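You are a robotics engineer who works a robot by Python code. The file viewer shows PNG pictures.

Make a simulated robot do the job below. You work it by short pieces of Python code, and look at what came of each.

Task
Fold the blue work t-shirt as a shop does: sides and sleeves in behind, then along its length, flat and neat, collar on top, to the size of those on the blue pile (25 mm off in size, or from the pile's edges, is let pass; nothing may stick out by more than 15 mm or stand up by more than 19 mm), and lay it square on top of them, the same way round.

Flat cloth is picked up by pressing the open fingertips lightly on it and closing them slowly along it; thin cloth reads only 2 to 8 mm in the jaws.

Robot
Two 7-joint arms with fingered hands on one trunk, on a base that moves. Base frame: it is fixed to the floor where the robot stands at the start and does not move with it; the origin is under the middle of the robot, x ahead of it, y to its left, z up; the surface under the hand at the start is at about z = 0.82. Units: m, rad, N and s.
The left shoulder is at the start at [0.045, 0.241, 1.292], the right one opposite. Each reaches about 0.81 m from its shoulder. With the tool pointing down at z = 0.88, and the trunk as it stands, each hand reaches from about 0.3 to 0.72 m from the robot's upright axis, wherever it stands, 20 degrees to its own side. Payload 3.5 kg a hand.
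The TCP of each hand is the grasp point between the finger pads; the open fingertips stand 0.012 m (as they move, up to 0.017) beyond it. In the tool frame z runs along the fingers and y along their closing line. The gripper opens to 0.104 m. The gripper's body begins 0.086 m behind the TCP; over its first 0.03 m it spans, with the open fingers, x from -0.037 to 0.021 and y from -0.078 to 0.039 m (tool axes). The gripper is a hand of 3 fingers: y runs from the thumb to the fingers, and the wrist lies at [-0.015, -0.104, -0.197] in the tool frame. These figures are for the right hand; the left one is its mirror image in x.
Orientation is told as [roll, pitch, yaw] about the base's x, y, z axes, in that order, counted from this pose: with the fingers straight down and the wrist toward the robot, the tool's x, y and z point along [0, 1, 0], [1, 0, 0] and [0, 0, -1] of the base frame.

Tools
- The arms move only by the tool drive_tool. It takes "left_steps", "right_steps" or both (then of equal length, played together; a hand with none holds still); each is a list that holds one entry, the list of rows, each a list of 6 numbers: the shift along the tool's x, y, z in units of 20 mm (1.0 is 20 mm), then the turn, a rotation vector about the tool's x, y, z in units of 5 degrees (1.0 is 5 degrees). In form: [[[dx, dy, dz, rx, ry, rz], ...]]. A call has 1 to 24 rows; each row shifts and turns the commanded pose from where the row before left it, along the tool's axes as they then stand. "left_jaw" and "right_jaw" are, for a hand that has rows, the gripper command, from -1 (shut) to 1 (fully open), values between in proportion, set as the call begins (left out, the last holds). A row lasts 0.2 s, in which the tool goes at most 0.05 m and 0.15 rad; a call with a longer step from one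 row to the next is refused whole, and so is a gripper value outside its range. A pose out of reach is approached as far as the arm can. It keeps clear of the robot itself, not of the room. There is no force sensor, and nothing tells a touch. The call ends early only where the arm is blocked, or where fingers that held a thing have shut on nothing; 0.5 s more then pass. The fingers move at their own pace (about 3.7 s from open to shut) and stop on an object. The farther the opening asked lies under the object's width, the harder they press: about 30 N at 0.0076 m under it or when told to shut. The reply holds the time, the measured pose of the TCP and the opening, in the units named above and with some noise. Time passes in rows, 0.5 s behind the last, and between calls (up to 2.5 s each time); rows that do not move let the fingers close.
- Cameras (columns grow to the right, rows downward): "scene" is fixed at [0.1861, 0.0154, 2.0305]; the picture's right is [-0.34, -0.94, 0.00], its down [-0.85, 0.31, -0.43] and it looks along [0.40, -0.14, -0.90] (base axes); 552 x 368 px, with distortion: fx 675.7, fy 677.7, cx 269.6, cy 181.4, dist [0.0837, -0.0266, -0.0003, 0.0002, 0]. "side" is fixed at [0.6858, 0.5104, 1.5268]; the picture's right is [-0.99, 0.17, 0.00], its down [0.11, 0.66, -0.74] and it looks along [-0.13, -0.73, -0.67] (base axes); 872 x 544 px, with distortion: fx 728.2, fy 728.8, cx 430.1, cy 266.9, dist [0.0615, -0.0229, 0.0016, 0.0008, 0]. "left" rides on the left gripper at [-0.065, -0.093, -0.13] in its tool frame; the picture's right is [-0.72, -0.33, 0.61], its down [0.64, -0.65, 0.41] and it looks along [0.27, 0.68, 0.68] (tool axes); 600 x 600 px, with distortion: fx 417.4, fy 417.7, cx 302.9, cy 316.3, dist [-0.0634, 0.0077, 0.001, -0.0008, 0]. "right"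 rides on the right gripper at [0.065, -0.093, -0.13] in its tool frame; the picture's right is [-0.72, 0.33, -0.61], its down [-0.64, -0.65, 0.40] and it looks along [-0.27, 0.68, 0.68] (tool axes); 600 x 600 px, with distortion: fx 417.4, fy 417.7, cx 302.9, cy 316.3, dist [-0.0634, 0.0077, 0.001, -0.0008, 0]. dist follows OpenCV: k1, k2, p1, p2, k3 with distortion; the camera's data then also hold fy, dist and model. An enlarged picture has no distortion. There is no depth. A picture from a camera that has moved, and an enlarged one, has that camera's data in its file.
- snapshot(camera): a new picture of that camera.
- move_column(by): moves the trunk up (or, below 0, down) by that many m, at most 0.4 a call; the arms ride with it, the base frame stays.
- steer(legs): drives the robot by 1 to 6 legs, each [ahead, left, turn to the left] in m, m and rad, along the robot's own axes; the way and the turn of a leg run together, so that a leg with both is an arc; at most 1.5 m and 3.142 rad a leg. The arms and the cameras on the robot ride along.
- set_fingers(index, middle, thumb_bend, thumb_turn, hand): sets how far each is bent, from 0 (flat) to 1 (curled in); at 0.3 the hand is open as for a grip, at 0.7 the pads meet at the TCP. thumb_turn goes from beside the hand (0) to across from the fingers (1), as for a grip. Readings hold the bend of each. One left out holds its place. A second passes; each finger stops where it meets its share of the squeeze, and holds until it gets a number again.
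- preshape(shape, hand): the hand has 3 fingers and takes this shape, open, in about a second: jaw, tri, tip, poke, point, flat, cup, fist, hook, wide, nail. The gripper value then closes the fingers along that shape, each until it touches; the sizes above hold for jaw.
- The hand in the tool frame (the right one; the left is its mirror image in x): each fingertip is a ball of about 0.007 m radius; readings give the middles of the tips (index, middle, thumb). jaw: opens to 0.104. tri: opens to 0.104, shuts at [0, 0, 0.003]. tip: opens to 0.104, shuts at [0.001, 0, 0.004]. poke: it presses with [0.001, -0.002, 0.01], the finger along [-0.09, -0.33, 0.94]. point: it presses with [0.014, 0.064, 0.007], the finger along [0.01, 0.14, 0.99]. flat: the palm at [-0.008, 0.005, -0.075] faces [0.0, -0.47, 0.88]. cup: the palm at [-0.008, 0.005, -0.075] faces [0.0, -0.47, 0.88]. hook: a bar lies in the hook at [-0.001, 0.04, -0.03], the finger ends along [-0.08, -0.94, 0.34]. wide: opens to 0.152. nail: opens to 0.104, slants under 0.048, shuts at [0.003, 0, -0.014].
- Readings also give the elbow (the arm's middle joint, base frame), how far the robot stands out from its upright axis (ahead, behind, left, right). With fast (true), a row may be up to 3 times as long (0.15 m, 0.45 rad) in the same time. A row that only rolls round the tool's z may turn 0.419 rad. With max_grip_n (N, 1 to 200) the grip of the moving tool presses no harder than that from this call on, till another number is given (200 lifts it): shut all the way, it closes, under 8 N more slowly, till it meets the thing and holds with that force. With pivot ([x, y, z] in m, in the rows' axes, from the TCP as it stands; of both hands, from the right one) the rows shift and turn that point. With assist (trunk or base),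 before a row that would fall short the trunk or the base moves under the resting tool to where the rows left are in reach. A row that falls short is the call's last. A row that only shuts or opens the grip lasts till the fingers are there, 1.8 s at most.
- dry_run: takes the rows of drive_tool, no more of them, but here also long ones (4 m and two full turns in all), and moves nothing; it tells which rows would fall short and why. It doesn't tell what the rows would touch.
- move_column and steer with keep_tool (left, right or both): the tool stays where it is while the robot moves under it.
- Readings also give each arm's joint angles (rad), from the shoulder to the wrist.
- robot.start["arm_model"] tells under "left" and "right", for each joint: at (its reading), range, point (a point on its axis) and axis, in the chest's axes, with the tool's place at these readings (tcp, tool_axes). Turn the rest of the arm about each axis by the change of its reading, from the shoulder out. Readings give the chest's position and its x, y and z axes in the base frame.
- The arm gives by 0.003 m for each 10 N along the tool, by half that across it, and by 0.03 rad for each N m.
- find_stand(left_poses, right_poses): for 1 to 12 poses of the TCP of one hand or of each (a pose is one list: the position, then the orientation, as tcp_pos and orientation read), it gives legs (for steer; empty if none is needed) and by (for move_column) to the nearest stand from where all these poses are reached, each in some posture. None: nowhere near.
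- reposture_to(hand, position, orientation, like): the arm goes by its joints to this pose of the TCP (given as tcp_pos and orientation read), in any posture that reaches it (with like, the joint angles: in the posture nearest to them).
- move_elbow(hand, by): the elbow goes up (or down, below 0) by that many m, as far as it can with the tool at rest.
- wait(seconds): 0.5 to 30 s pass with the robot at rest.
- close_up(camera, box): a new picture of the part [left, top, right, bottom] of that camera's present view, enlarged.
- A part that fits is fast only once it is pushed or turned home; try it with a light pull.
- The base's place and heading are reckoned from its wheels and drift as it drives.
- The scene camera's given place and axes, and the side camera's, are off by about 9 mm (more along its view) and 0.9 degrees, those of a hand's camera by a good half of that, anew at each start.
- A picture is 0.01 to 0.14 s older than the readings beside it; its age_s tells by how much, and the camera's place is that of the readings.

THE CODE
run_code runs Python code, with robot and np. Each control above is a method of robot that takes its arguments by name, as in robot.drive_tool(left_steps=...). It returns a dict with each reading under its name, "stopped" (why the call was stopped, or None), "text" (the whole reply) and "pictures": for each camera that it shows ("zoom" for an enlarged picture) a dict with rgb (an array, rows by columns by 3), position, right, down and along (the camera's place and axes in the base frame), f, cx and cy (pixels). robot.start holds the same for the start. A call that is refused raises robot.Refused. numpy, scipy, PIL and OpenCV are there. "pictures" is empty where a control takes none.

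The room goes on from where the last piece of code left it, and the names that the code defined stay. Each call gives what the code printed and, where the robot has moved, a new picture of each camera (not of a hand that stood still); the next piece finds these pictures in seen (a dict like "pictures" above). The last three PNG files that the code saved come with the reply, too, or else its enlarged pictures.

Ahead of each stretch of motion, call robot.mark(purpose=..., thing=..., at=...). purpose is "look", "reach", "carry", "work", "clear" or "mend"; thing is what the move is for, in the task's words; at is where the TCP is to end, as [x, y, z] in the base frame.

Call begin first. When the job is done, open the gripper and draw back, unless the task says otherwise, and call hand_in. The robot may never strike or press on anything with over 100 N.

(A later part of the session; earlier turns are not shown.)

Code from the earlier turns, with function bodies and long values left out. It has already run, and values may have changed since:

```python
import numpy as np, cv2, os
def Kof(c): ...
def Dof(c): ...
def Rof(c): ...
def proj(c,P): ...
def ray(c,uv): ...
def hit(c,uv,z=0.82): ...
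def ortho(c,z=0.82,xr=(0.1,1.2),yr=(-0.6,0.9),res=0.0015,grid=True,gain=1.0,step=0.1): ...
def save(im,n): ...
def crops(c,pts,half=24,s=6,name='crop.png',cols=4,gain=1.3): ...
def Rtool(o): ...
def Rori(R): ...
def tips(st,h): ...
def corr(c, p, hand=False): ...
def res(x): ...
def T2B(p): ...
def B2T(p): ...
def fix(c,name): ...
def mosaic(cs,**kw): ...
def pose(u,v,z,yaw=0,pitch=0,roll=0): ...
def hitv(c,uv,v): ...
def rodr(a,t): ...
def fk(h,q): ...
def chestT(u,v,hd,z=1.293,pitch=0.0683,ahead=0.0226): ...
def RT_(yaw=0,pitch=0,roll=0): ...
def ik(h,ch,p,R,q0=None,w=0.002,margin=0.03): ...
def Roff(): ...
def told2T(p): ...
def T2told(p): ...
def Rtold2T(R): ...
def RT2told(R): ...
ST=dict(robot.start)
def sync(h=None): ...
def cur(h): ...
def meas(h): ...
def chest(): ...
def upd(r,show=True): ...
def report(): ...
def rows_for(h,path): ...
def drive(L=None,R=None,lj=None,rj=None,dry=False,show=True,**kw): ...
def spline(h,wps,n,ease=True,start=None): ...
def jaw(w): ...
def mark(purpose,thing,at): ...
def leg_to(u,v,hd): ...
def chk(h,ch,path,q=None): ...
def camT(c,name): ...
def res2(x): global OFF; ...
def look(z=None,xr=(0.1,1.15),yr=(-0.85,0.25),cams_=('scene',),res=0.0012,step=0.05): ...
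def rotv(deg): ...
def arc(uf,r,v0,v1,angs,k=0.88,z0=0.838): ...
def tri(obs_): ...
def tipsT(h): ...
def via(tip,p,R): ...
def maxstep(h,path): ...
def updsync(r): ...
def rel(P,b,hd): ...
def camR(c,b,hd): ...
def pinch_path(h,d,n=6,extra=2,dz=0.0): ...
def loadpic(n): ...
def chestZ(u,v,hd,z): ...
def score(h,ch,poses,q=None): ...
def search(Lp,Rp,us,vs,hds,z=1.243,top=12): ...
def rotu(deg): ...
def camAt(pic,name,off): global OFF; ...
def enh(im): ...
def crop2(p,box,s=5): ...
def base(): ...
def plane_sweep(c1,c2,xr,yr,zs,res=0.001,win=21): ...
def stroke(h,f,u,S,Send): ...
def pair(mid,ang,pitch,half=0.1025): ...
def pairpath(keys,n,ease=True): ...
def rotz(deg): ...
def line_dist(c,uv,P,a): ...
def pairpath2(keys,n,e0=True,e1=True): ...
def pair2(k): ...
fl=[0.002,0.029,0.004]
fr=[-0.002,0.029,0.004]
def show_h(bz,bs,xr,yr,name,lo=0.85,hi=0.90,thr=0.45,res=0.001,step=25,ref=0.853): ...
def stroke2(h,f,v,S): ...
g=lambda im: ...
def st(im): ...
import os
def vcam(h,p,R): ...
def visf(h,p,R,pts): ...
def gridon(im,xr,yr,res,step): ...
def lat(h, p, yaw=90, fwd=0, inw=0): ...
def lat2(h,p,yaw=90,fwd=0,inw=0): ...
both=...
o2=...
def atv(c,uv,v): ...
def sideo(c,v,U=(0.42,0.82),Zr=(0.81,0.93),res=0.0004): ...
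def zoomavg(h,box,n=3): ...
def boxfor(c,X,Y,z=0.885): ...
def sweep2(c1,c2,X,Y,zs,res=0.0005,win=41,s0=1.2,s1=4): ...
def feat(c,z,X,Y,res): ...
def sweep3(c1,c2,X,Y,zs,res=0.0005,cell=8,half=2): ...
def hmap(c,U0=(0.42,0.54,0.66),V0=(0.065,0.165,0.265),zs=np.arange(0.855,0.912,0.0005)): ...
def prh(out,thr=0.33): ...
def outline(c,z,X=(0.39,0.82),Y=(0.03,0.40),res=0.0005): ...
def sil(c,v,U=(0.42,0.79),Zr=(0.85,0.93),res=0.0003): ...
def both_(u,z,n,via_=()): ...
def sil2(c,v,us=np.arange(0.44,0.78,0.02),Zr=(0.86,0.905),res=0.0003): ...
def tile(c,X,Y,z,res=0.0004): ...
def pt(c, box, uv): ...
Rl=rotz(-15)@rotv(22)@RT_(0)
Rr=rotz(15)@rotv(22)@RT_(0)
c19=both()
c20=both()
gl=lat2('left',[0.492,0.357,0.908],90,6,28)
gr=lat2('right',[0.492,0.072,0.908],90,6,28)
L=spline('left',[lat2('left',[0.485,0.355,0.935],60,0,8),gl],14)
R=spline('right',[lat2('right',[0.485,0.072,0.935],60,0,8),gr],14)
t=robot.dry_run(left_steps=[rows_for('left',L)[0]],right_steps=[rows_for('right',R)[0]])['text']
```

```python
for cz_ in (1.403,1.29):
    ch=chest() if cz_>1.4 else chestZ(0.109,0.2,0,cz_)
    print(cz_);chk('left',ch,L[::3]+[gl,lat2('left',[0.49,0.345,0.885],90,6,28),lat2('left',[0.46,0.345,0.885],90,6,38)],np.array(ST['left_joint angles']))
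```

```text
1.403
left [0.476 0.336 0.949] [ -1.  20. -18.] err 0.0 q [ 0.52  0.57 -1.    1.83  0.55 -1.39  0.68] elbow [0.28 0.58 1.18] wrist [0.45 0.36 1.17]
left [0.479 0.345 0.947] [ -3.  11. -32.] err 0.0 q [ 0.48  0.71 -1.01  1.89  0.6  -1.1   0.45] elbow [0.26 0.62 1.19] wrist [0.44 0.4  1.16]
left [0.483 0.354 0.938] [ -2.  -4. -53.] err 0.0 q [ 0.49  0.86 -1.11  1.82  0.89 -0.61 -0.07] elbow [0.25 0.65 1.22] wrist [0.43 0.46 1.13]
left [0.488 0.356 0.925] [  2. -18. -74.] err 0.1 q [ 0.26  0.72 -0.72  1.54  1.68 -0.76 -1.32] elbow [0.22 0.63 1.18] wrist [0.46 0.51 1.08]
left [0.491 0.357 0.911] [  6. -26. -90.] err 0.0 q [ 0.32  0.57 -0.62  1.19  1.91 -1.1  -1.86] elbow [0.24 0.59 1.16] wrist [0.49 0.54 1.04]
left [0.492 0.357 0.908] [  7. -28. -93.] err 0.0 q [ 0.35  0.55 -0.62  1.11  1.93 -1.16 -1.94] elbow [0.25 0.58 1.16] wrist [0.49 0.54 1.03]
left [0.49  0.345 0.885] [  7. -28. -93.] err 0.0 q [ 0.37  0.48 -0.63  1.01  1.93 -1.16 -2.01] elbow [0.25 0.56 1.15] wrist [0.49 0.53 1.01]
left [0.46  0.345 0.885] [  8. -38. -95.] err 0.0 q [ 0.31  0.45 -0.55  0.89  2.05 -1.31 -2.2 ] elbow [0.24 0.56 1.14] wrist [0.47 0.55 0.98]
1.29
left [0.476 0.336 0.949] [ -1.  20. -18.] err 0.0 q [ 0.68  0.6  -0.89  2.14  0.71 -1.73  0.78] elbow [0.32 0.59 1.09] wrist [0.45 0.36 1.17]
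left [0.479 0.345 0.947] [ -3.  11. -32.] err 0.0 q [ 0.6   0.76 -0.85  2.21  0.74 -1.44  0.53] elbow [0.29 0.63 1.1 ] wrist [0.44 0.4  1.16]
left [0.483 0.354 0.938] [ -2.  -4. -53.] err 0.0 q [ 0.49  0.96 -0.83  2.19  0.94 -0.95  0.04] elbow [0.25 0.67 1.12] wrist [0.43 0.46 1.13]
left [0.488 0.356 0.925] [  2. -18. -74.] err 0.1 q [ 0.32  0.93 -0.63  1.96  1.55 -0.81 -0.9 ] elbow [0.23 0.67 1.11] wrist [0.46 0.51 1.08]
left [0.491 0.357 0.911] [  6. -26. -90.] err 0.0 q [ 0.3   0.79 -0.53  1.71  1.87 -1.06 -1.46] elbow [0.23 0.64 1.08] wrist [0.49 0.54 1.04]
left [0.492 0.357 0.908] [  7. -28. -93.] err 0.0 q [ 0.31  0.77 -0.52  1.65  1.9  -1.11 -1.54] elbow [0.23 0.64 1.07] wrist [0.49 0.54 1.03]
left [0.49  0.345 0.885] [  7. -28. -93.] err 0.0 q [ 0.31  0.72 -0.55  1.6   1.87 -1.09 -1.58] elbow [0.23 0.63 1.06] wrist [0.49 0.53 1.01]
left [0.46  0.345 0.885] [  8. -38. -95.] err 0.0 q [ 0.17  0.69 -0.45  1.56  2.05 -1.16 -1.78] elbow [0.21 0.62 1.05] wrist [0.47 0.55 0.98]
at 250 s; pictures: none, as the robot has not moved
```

```python
L=spline('left',[lat2('left',[0.485,0.355,0.935],60,0,8),gl],16);R=spline('right',[lat2('right',[0.485,0.072,0.935],60,0,8),gr],16)
L2=L+[lat2('left',[0.49,0.345,0.885],90,6,28),lat2('left',[0.46,0.345,0.885],90,6,38)];R2=R+[lat2('right',[0.49,0.085,0.885],90,6,28),lat2('right',[0.46,0.085,0.885],90,6,38)]
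t=robot.dry_run(left_steps=[rows_for('left',L2)[0]],right_steps=[rows_for('right',R2)[0]])['text'];print(t,maxstep('left',L))
if t.startswith('every') and maxstep('left',L)[1]<0.149:
    mark('mend','blue work t-shirt, side folds of the top half',gr[0])
    drive(L,R,lj=jaw(0.036),rj=jaw(0.036))
    c21=both(); print([np.round(c21[h]['position'],3) for h in c21])
    save(np.vstack([sideo(c21['left'],0.352,U=(0.38,0.58),res=0.00025),sideo(c21['right'],0.077,U=(0.38,0.58),res=0.00025)]),'o1.png')
```

```text
every row is in reach
left fingertips at the last pose, as now bent (base frame): [[0.299, 0.461, 0.9], [0.314, 0.467, 0.902], [0.29, 0.508, 0.865]]
right fingertips at the last pose, as now bent (base frame): [[0.375, 0.268, 0.9], [0.391, 0.274, 0.902], [0.402, 0.227, 0.866]] (np.float64(0.005), np.float64(0.135))
t 253.3 stopped None
left T [0.4928 0.3561 0.9095] rpy [  6.6 -28.  -93.2] meas-cmd mm [ 0.8 -0.9  1.5] w 0.0374 elbow [0.266 0.605 1.183] bend [0.57, 0.56, 0.55, 1.0]
    tips [[-0.0062, 0.025, 0.0045], [0.0113, 0.0251, 0.0038], [-0.0008, -0.0267, 0.0028]] q [0.476, 0.653, -0.934, 1.119, 2.211, -1.028, -2.019]
right T [0.4928 0.0728 0.9094] rpy [ -6.6 -28.   92.9] meas-cmd mm [0.8 0.8 1.4] w 0.0344 elbow [ 0.263 -0.191  1.173] bend [0.56, 0.57, 0.57, 1.0]
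    tips [[0.0064, 0.024, 0.0043], [-0.0106, 0.0247, 0.0039], [0.0003, -0.0258, 0.0032]] q [0.463, 0.595, -0.909, 1.148, 2.131, -0.988, -1.955]
base [0.109 0.2  ] -0.2 out [0.43, 0.24, 0.48, 0.46] chest [0.118 0.2   1.404] pitch 1.4
[array([0.418, 0.504, 0.976]), array([ 0.423, -0.069,  0.973])]
at 253 s; pictures: scene, right, left, side, b.png, o1.png
```

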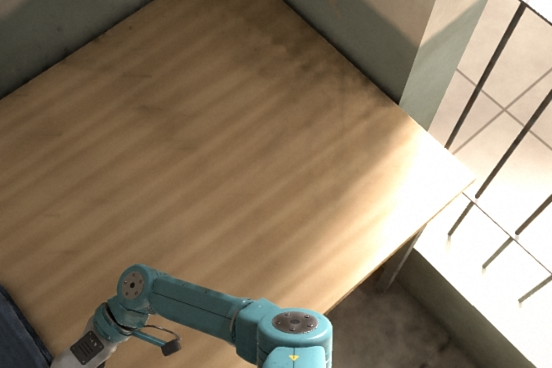

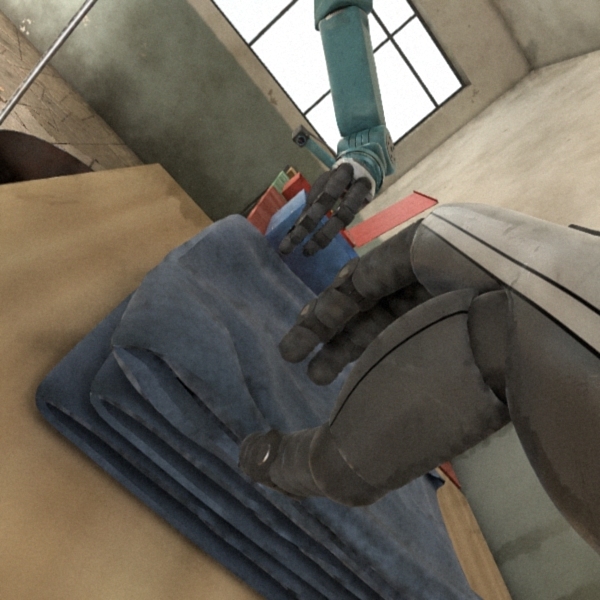

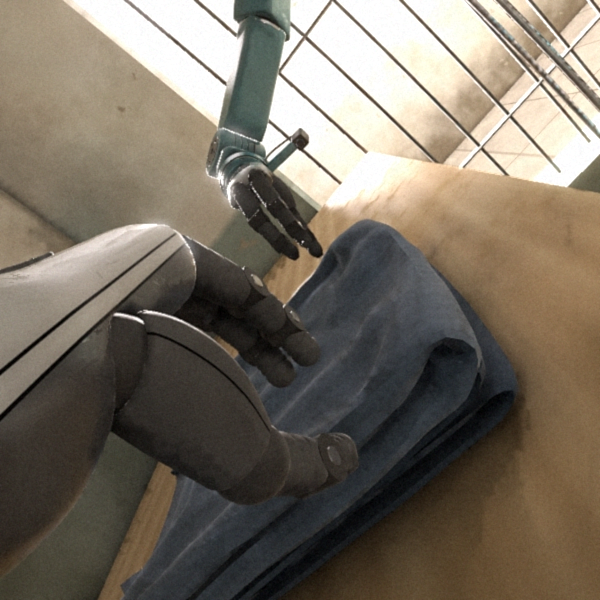

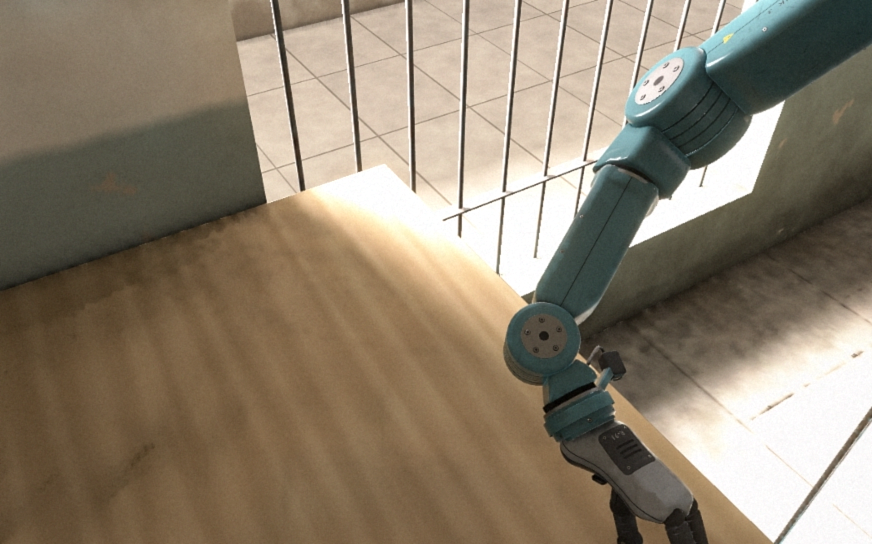

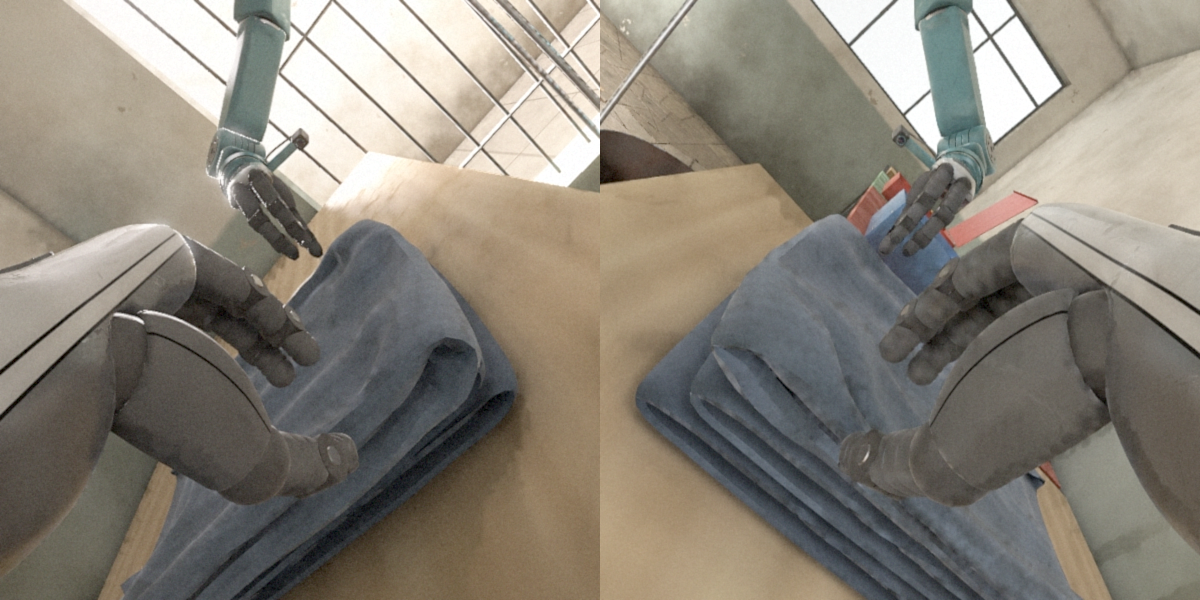

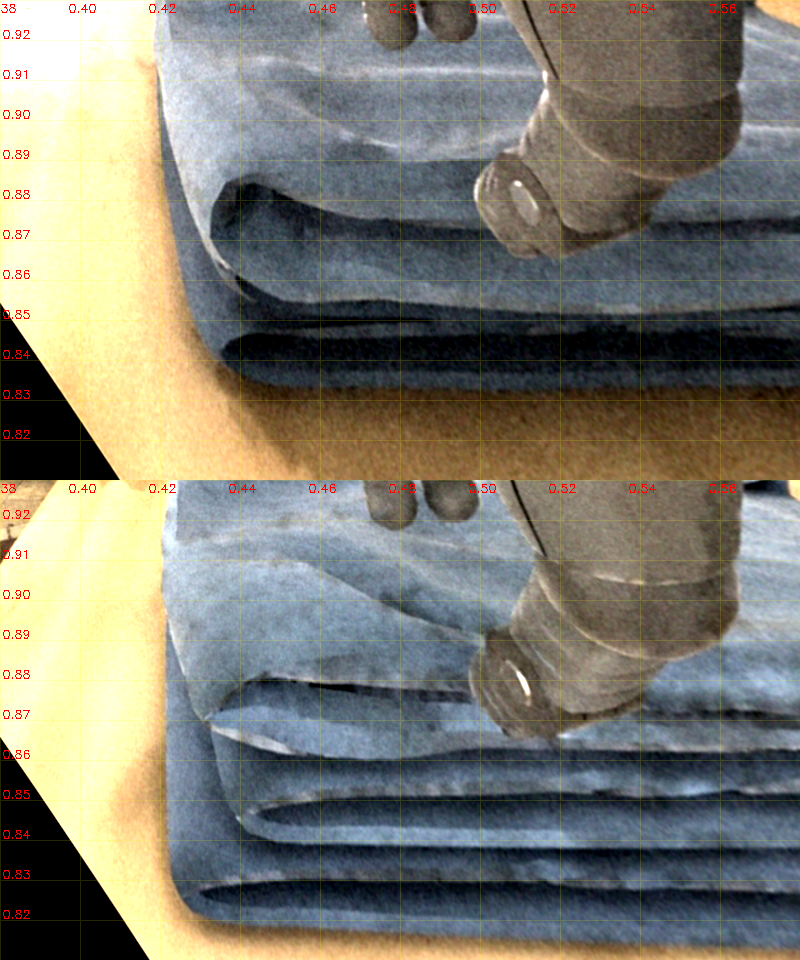

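```python
T=[]
for n in ('187_left','187_right','189_left','189_right','192_left','192_right','195_left','195_right'):
    try:
        p=loadpic(n); c=camT(p,n[4:]); print(n,np.round(c['position'],3)); im=cv2.resize(g(p['rgb']),(400,400))
    except Exception as e: im=np.zeros((400,400,3),np.uint8)
    cv2.putText(im,n,(5,15),0,0.5,(255,0,0),1);T.append(im)
save(np.vstack([np.hstack(T[i:i+4]) for i in range(0,8,4)]),'hist.png')
print([f for f in sorted(os.listdir('pics')) if f.endswith('png') and 185<=int(f[:3])<=200])
save(g(loadpic('187_side')['rgb']),'z.png')
```

```text
187_left [0.536 0.087 1.037]
187_right [0.453 0.111 1.03 ]
189_left [ 0.537 -0.123  1.037]
189_right [ 0.457 -0.09   1.03 ]
192_left [ 0.552 -0.202  1.   ]
195_left [ 0.552 -0.202  1.   ]
195_right [ 0.467 -0.199  0.995]
['186_zoom.png', '187_left.png', '187_right.png', '187_scene.png', '187_side.png', '189_left.png', '189_right.png', '189_scene.png', '189_side.png', '192_left.png', '193_right.png', '194_scene.png', '195_left.png', '195_right.png', '195_scene.png', '195_side.png', '197_left.png', '197_right.png', '197_scene.png', '197_side.png', '200_zoom.png']
at 253 s; pictures: hist.png, z.png
```

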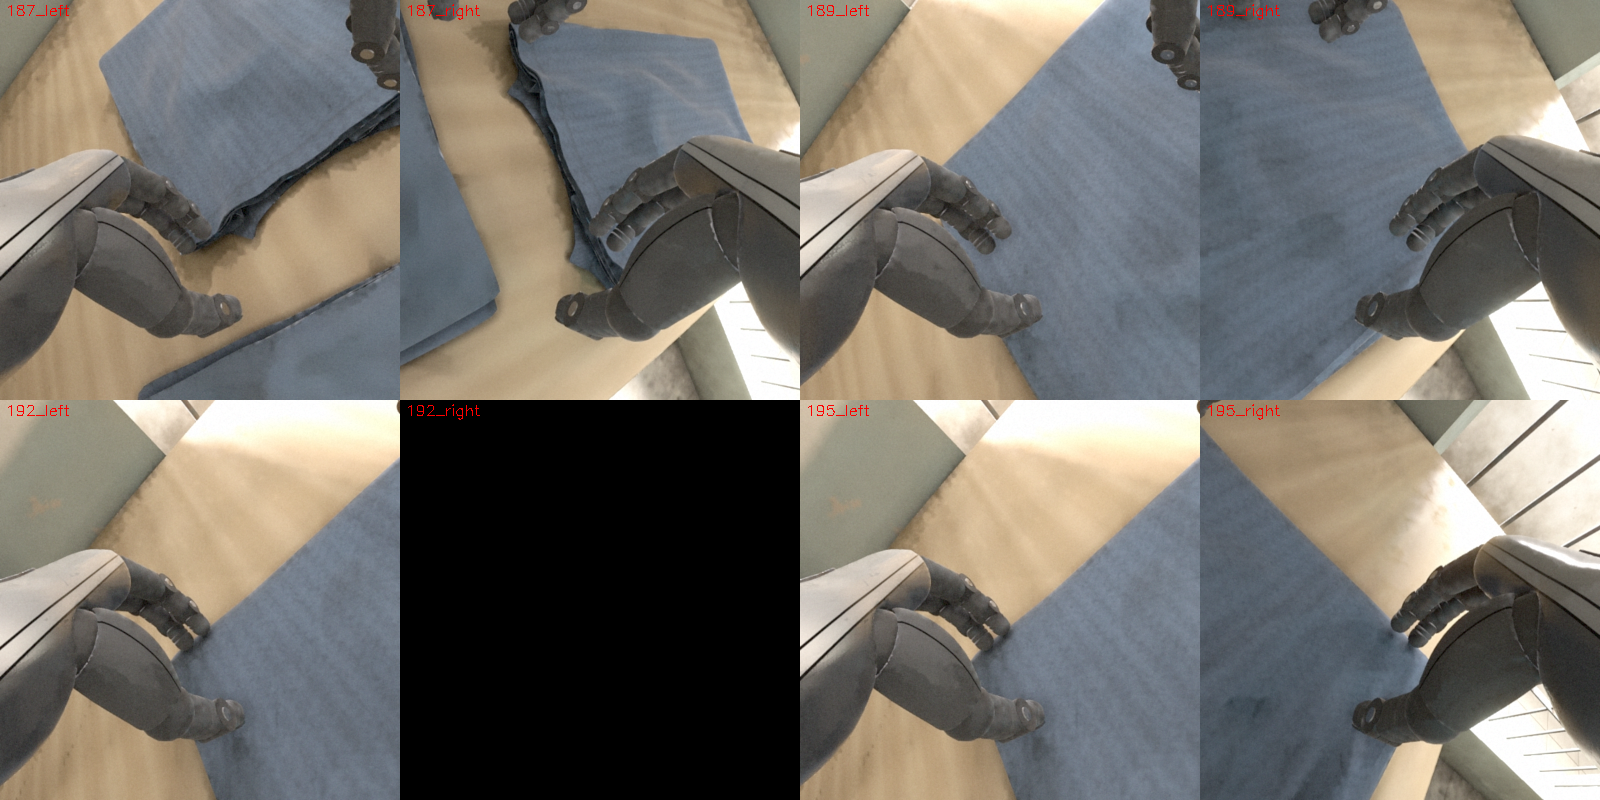

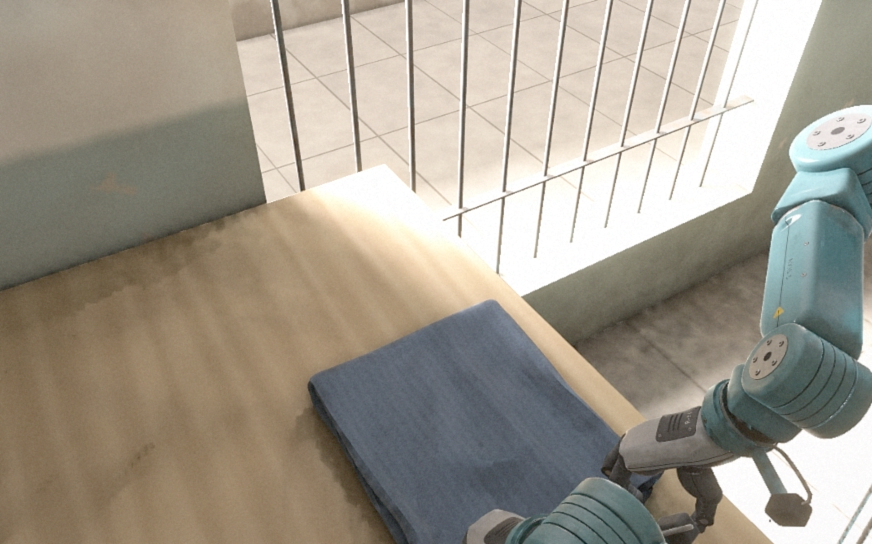

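```python
a=camT(loadpic('187_left'),'left');b=camT(loadpic('187_right'),'right');s=camT(loadpic('187_scene'),'scene');sd=camT(loadpic('187_side'),'side')
print(np.round(sd['position'],3),np.round(s['position'],3))
X=(0.35,0.72);Y=(-0.40,0.05)
ims=[gridon(st(ortho(c,z=0.845,xr=X,yr=Y,res=0.0008,grid=False)),X,Y,0.0008,0.04) for c in (a,b,s,sd)]
save(np.vstack([np.hstack(ims[:2]),np.hstack(ims[2:])]),'o1.png')
us,vs,bz,bs=sweep3(a,b,X,Y,np.arange(0.825,0.875,0.001),res=0.001,cell=6)
for u in np.arange(0.66,0.38,-0.015):
    i=np.abs(us-u).argmin();print('%.3f '%u+' '.join(('%3d'%round((bz[i,j]-0.821)*1000) if bs[i,j]>0.35 else '  .') for j in [np.abs(vs-v).argmin() for v in np.arange(0.0,-0.34,-0.02)]))
```

```text
[0.823 0.228 1.539] [ 0.177 -0.056  2.026]
0.660   .   .   .   .   .   .   .   .   .   .   .   .   .   .   .   .   .
0.645   .   .   .   .   .   .   .   .   .   .   .   .  23   .   .   .   .
0.630   .   .   .   .   .   .   .  18  14   .  24   .  24   .   .  32   .
0.615   .   .   .   .  14  14  20  20  20  24  26  25  18  25  27  26  26
0.600   .   .   .  16  17  18   .  23  23  24  48  25  20  23  25  24   .
0.585   .   .  39  18  18  18  22  26  28  25  25  26  30   .  22  28  23
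0.570   .   .  40  16  17  18  21  27  29  29  24  28  22  21  20  25  22
0.555   .   .  39  11  13  16  19  25  26  27  24  25  22  20  20  20  23
0.540   .   .  37   9  10  12  51  25  22  24  23  45  44  21  20  15   .
0.525   .   .   7   8   9  13  47  46  45  46  45   .   .  22   .   .   .
0.510   .   .  10  10  13   .   .   .   .   .   .   .   .   .   .   .   .
0.495   .   .   .   .   .   .   .   .   .   .   .   .   .   .   .   .   .
0.480   .   .   .   .   .   .   .   .   .   .   .   .   .   .   .   .   .
0.465   .   .   .   .   .   .   .   .   .   .   .   .   .   .   .   .   .
0.450   .   .   .   .   .   .   .   .   .   .   .   .   .   .   .   .   .
0.435   .   .   .   .   .   .   .   .   .   .   .   .   .   .   .   .   .
0.420   .   .   .   .   .   .   .   .   .   .   .   .   .   .   .   .   .
0.405   .   .   .   .   .   .   .   .   .   .   .   .   .   .   .   .   .
0.390   .   .   .   .   .   .   .   .   .   .   .   .   .   .   .   .   .
at 253 s; pictures: o1.png
```

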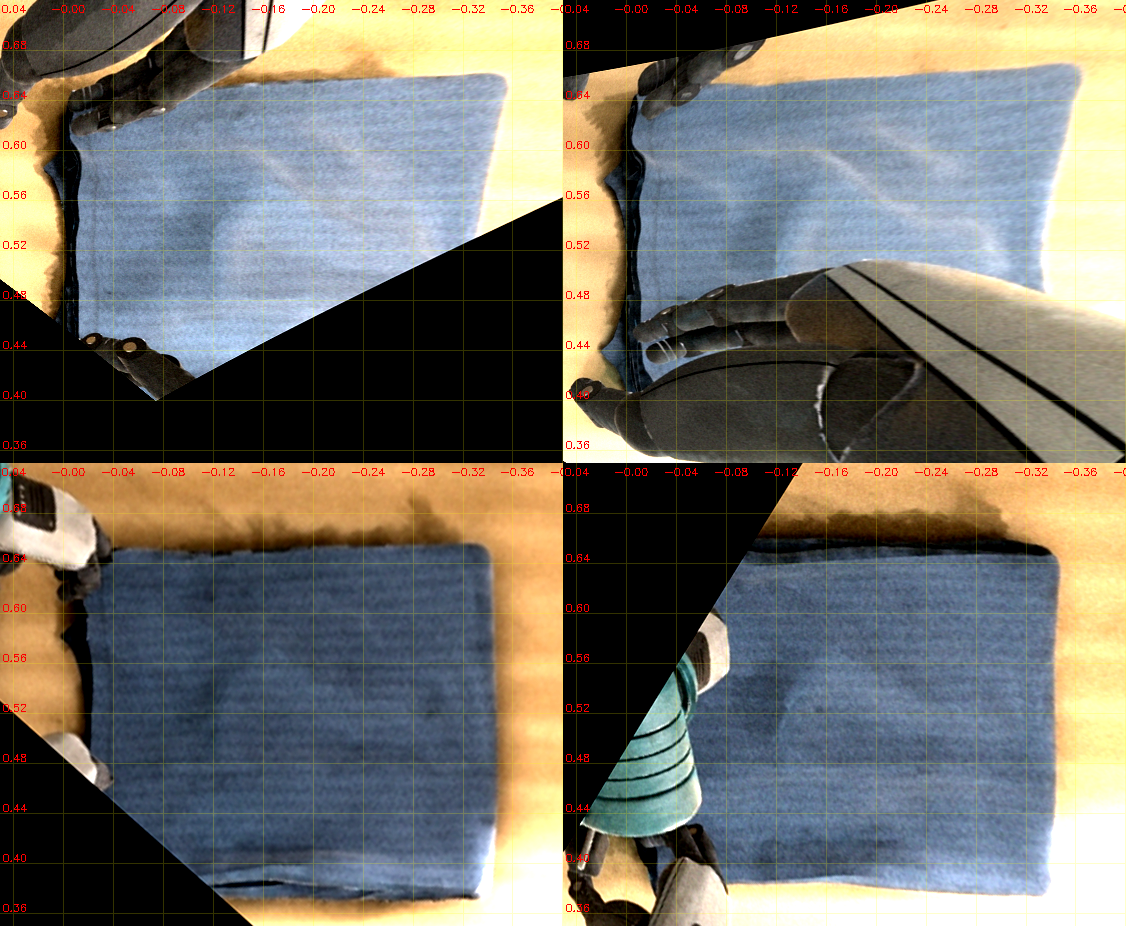

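```python
L=spline('left',[lat2('left',[0.49,0.349,0.893],90,6,28),lat2('left',[0.489,0.343,0.8855],90,6,28)],5)
R=spline('right',[lat2('right',[0.49,0.081,0.892],90,6,28),lat2('right',[0.489,0.0875,0.8845],90,6,28)],5)
drive(L,R,show=False)
drive([L[-1]]*7,[R[-1]]*7,lj=-1,rj=-1,show=False)
print(np.round(tipsT('left'),4),np.round(tipsT('right'),4),ST['left_gripper_width'],ST['right_gripper_width'])
zl=robot.close_up(camera='left',box=[230,200,530,500])['pictures']['zoom'];zr=robot.close_up(camera='right',box=[70,200,370,500])['pictures']['zoom']
save(np.hstack([st(zl['rgb']),st(zr['rgb'])]),'z.png')
```

```text
[[0.4819 0.3371 0.8838]
 [0.5016 0.3394 0.8833]
 [0.4895 0.3508 0.8786]] [[0.4835 0.0943 0.8827]
 [0.4986 0.0957 0.8847]
 [0.4897 0.0795 0.8779]] 0.0 0.0
at 259 s; pictures: scene, right, left, side, z.png
```

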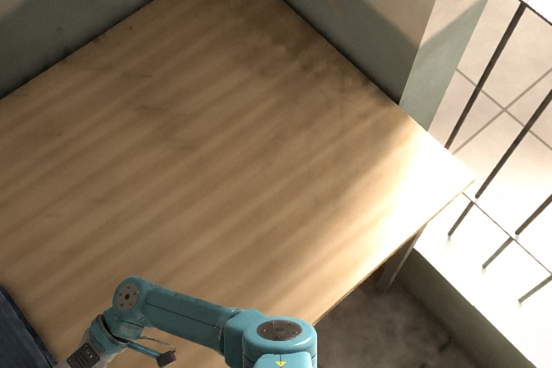

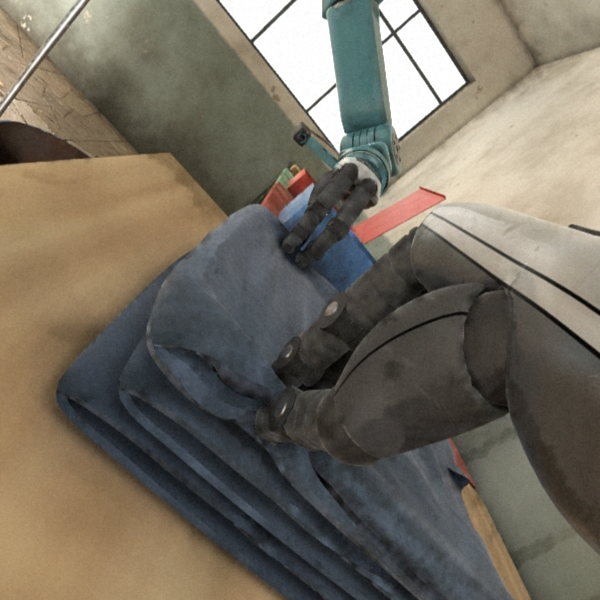

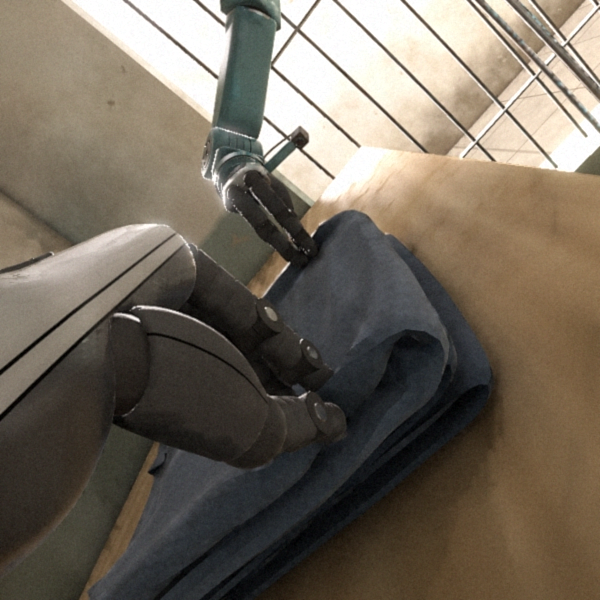

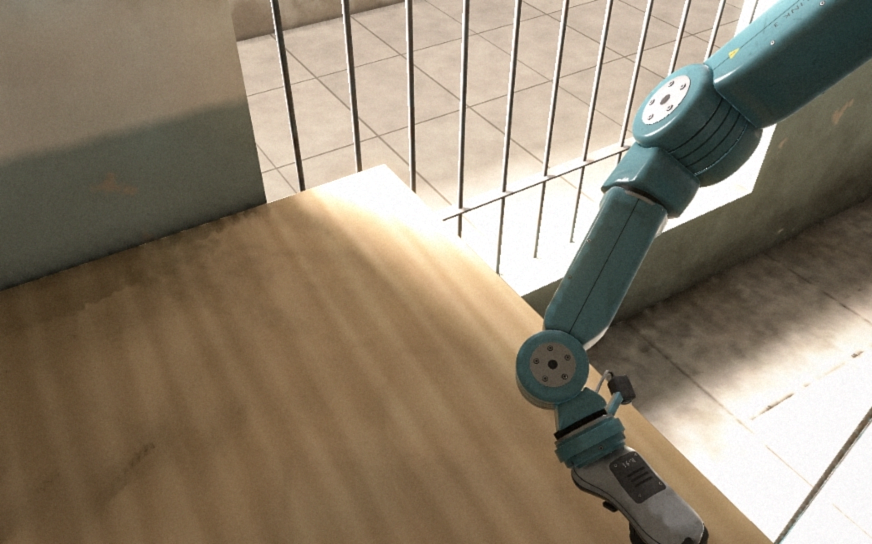

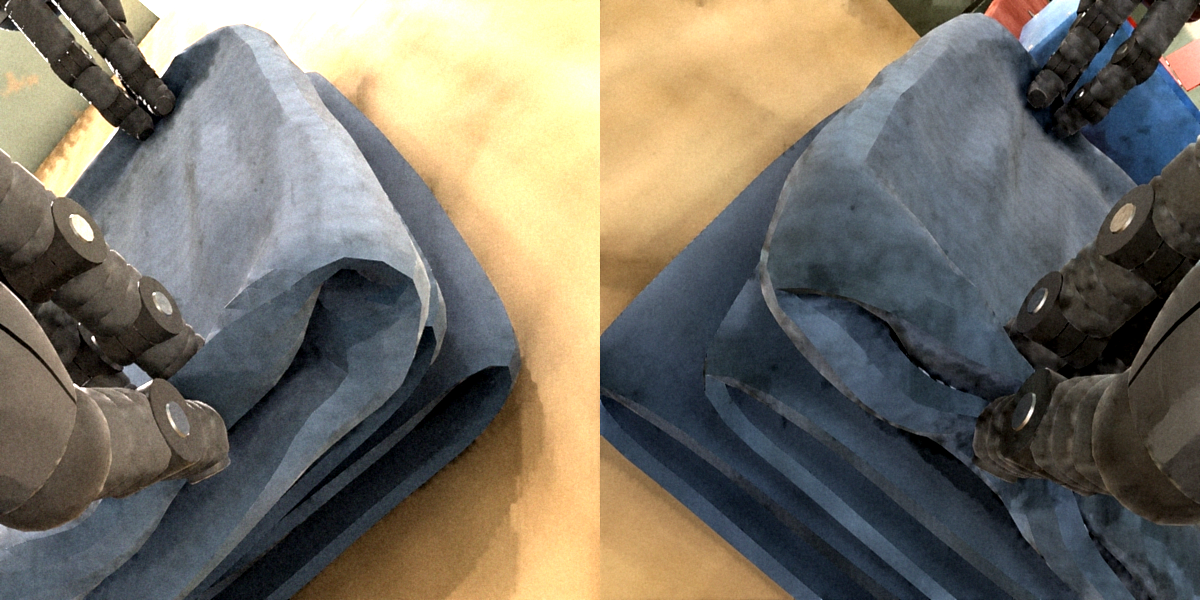

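```python
c22=both()
L=spline('left',[lat2('left',[0.487,0.345,0.8945],90,6,30)],3)
R=spline('right',[lat2('right',[0.487,0.085,0.8945],90,6,30)],3)
drive(L,R,show=False)
c23=both()
save(np.vstack([sideo(c['right'],0.08,U=(0.40,0.62),Zr=(0.83,0.91),res=0.0002) for c in (c22,c23)]),'o1.png')
zl=robot.close_up(camera='left',box=[230,200,530,500])['pictures']['zoom'];zr=robot.close_up(camera='right',box=[130,300,400,570])['pictures']['zoom']
save(np.hstack([st(zl['rgb']),st(zr['rgb'])]),'z.png')
```

```text
at 262 s; pictures: scene, right, left, side, b.png, o1.png, z.png
```

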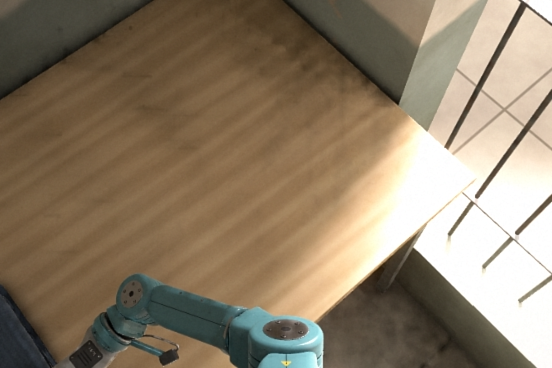

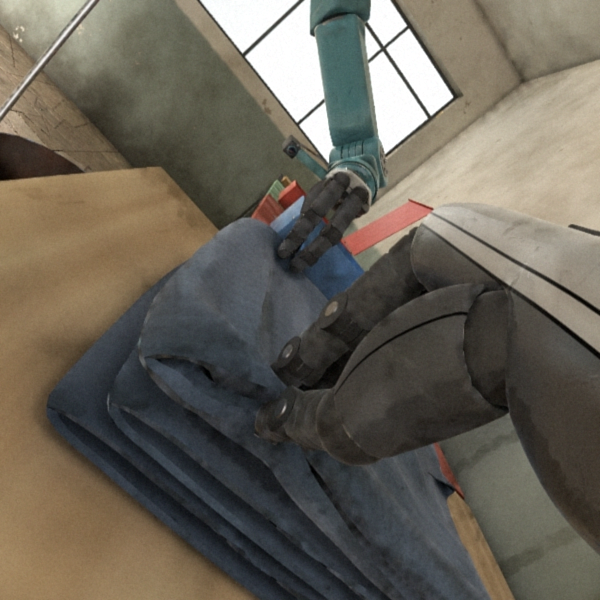

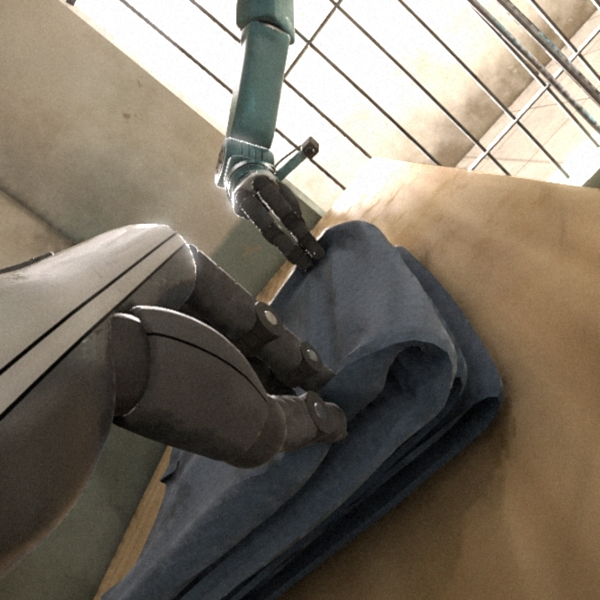

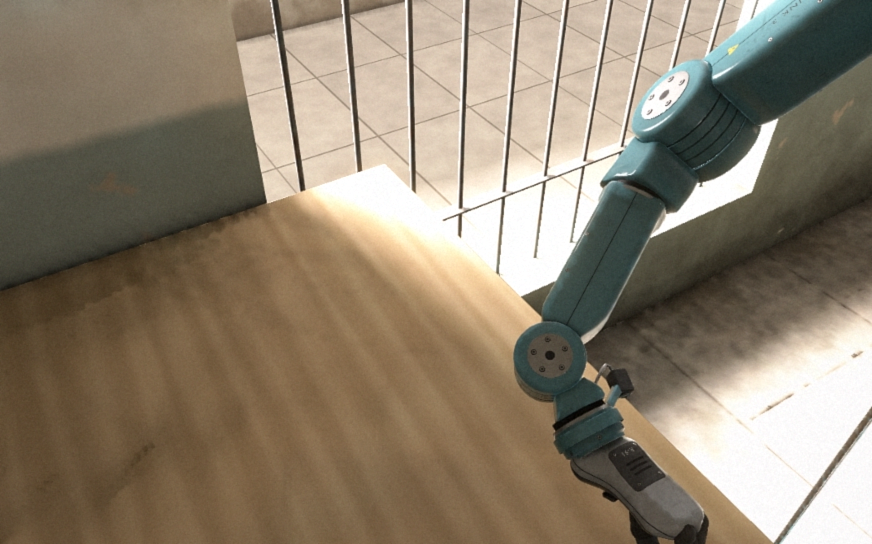

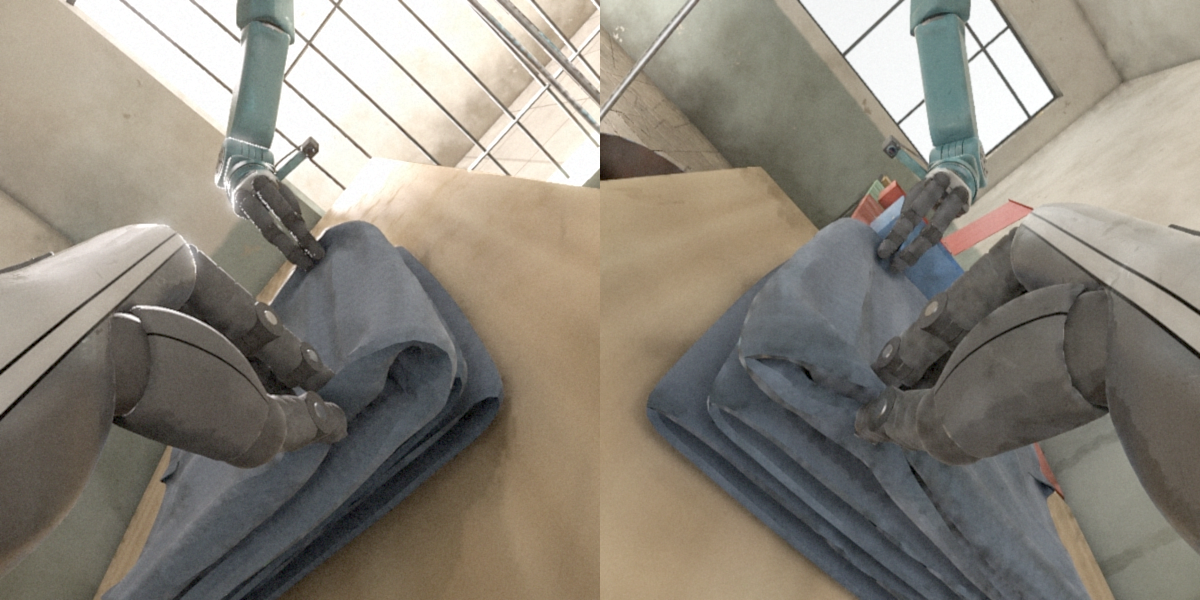

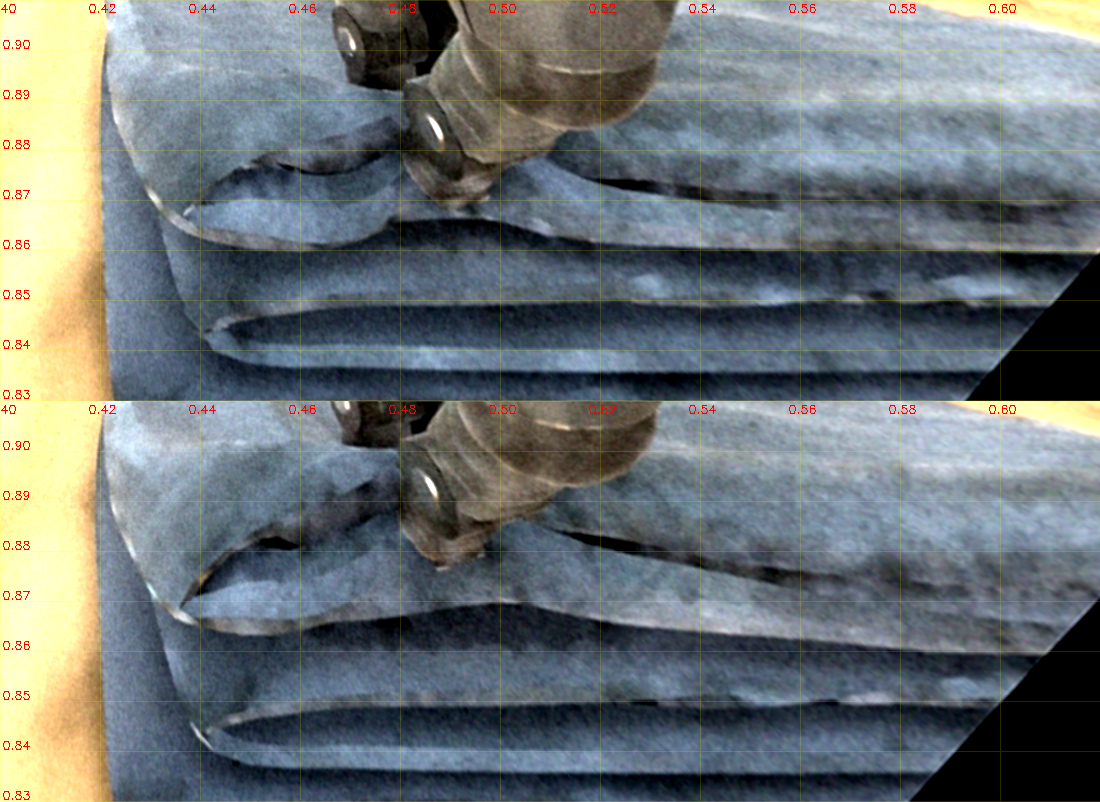

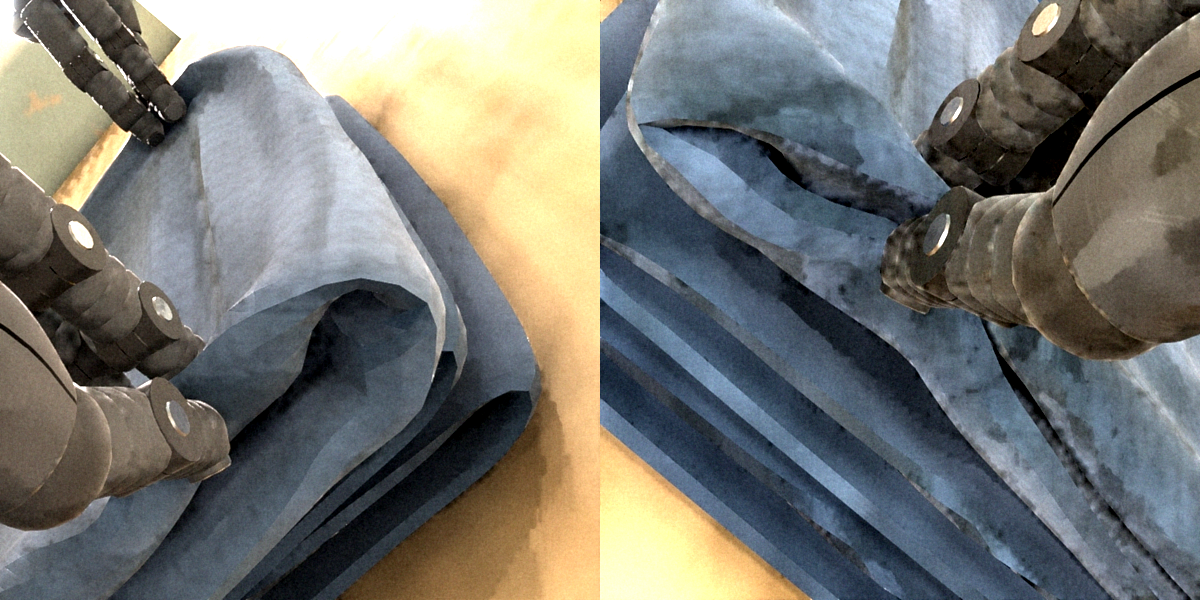

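```python
R=spline('right',[lat2('right',[0.489,0.085,0.891],90,6,24),lat2('right',[0.489,0.087,0.8875],90,6,17)],6)
mark('mend','blue work t-shirt, right side fold',R[-1][0])
drive(None,R,rj=jaw(0.032),show=False)
c24=both()
save(np.vstack([sideo(c['right'],0.08,U=(0.40,0.62),Zr=(0.83,0.91),res=0.0002) for c in (c24,)]),'o1.png')
zl=robot.close_up(camera='left',box=[240,170,400,330])['pictures']['zoom'];zr=robot.close_up(camera='right',box=[130,300,400,570])['pictures']['zoom']
save(np.hstack([st(zl['rgb']),st(zr['rgb'])]),'z.png');print(np.round(tipsT('right'),4))
```

```text
[[0.483  0.1123 0.891 ]
 [0.4996 0.1111 0.8933]
 [0.4909 0.0662 0.8787]]
at 264 s; pictures: scene, right, side, b.png, o1.png, z.png
```

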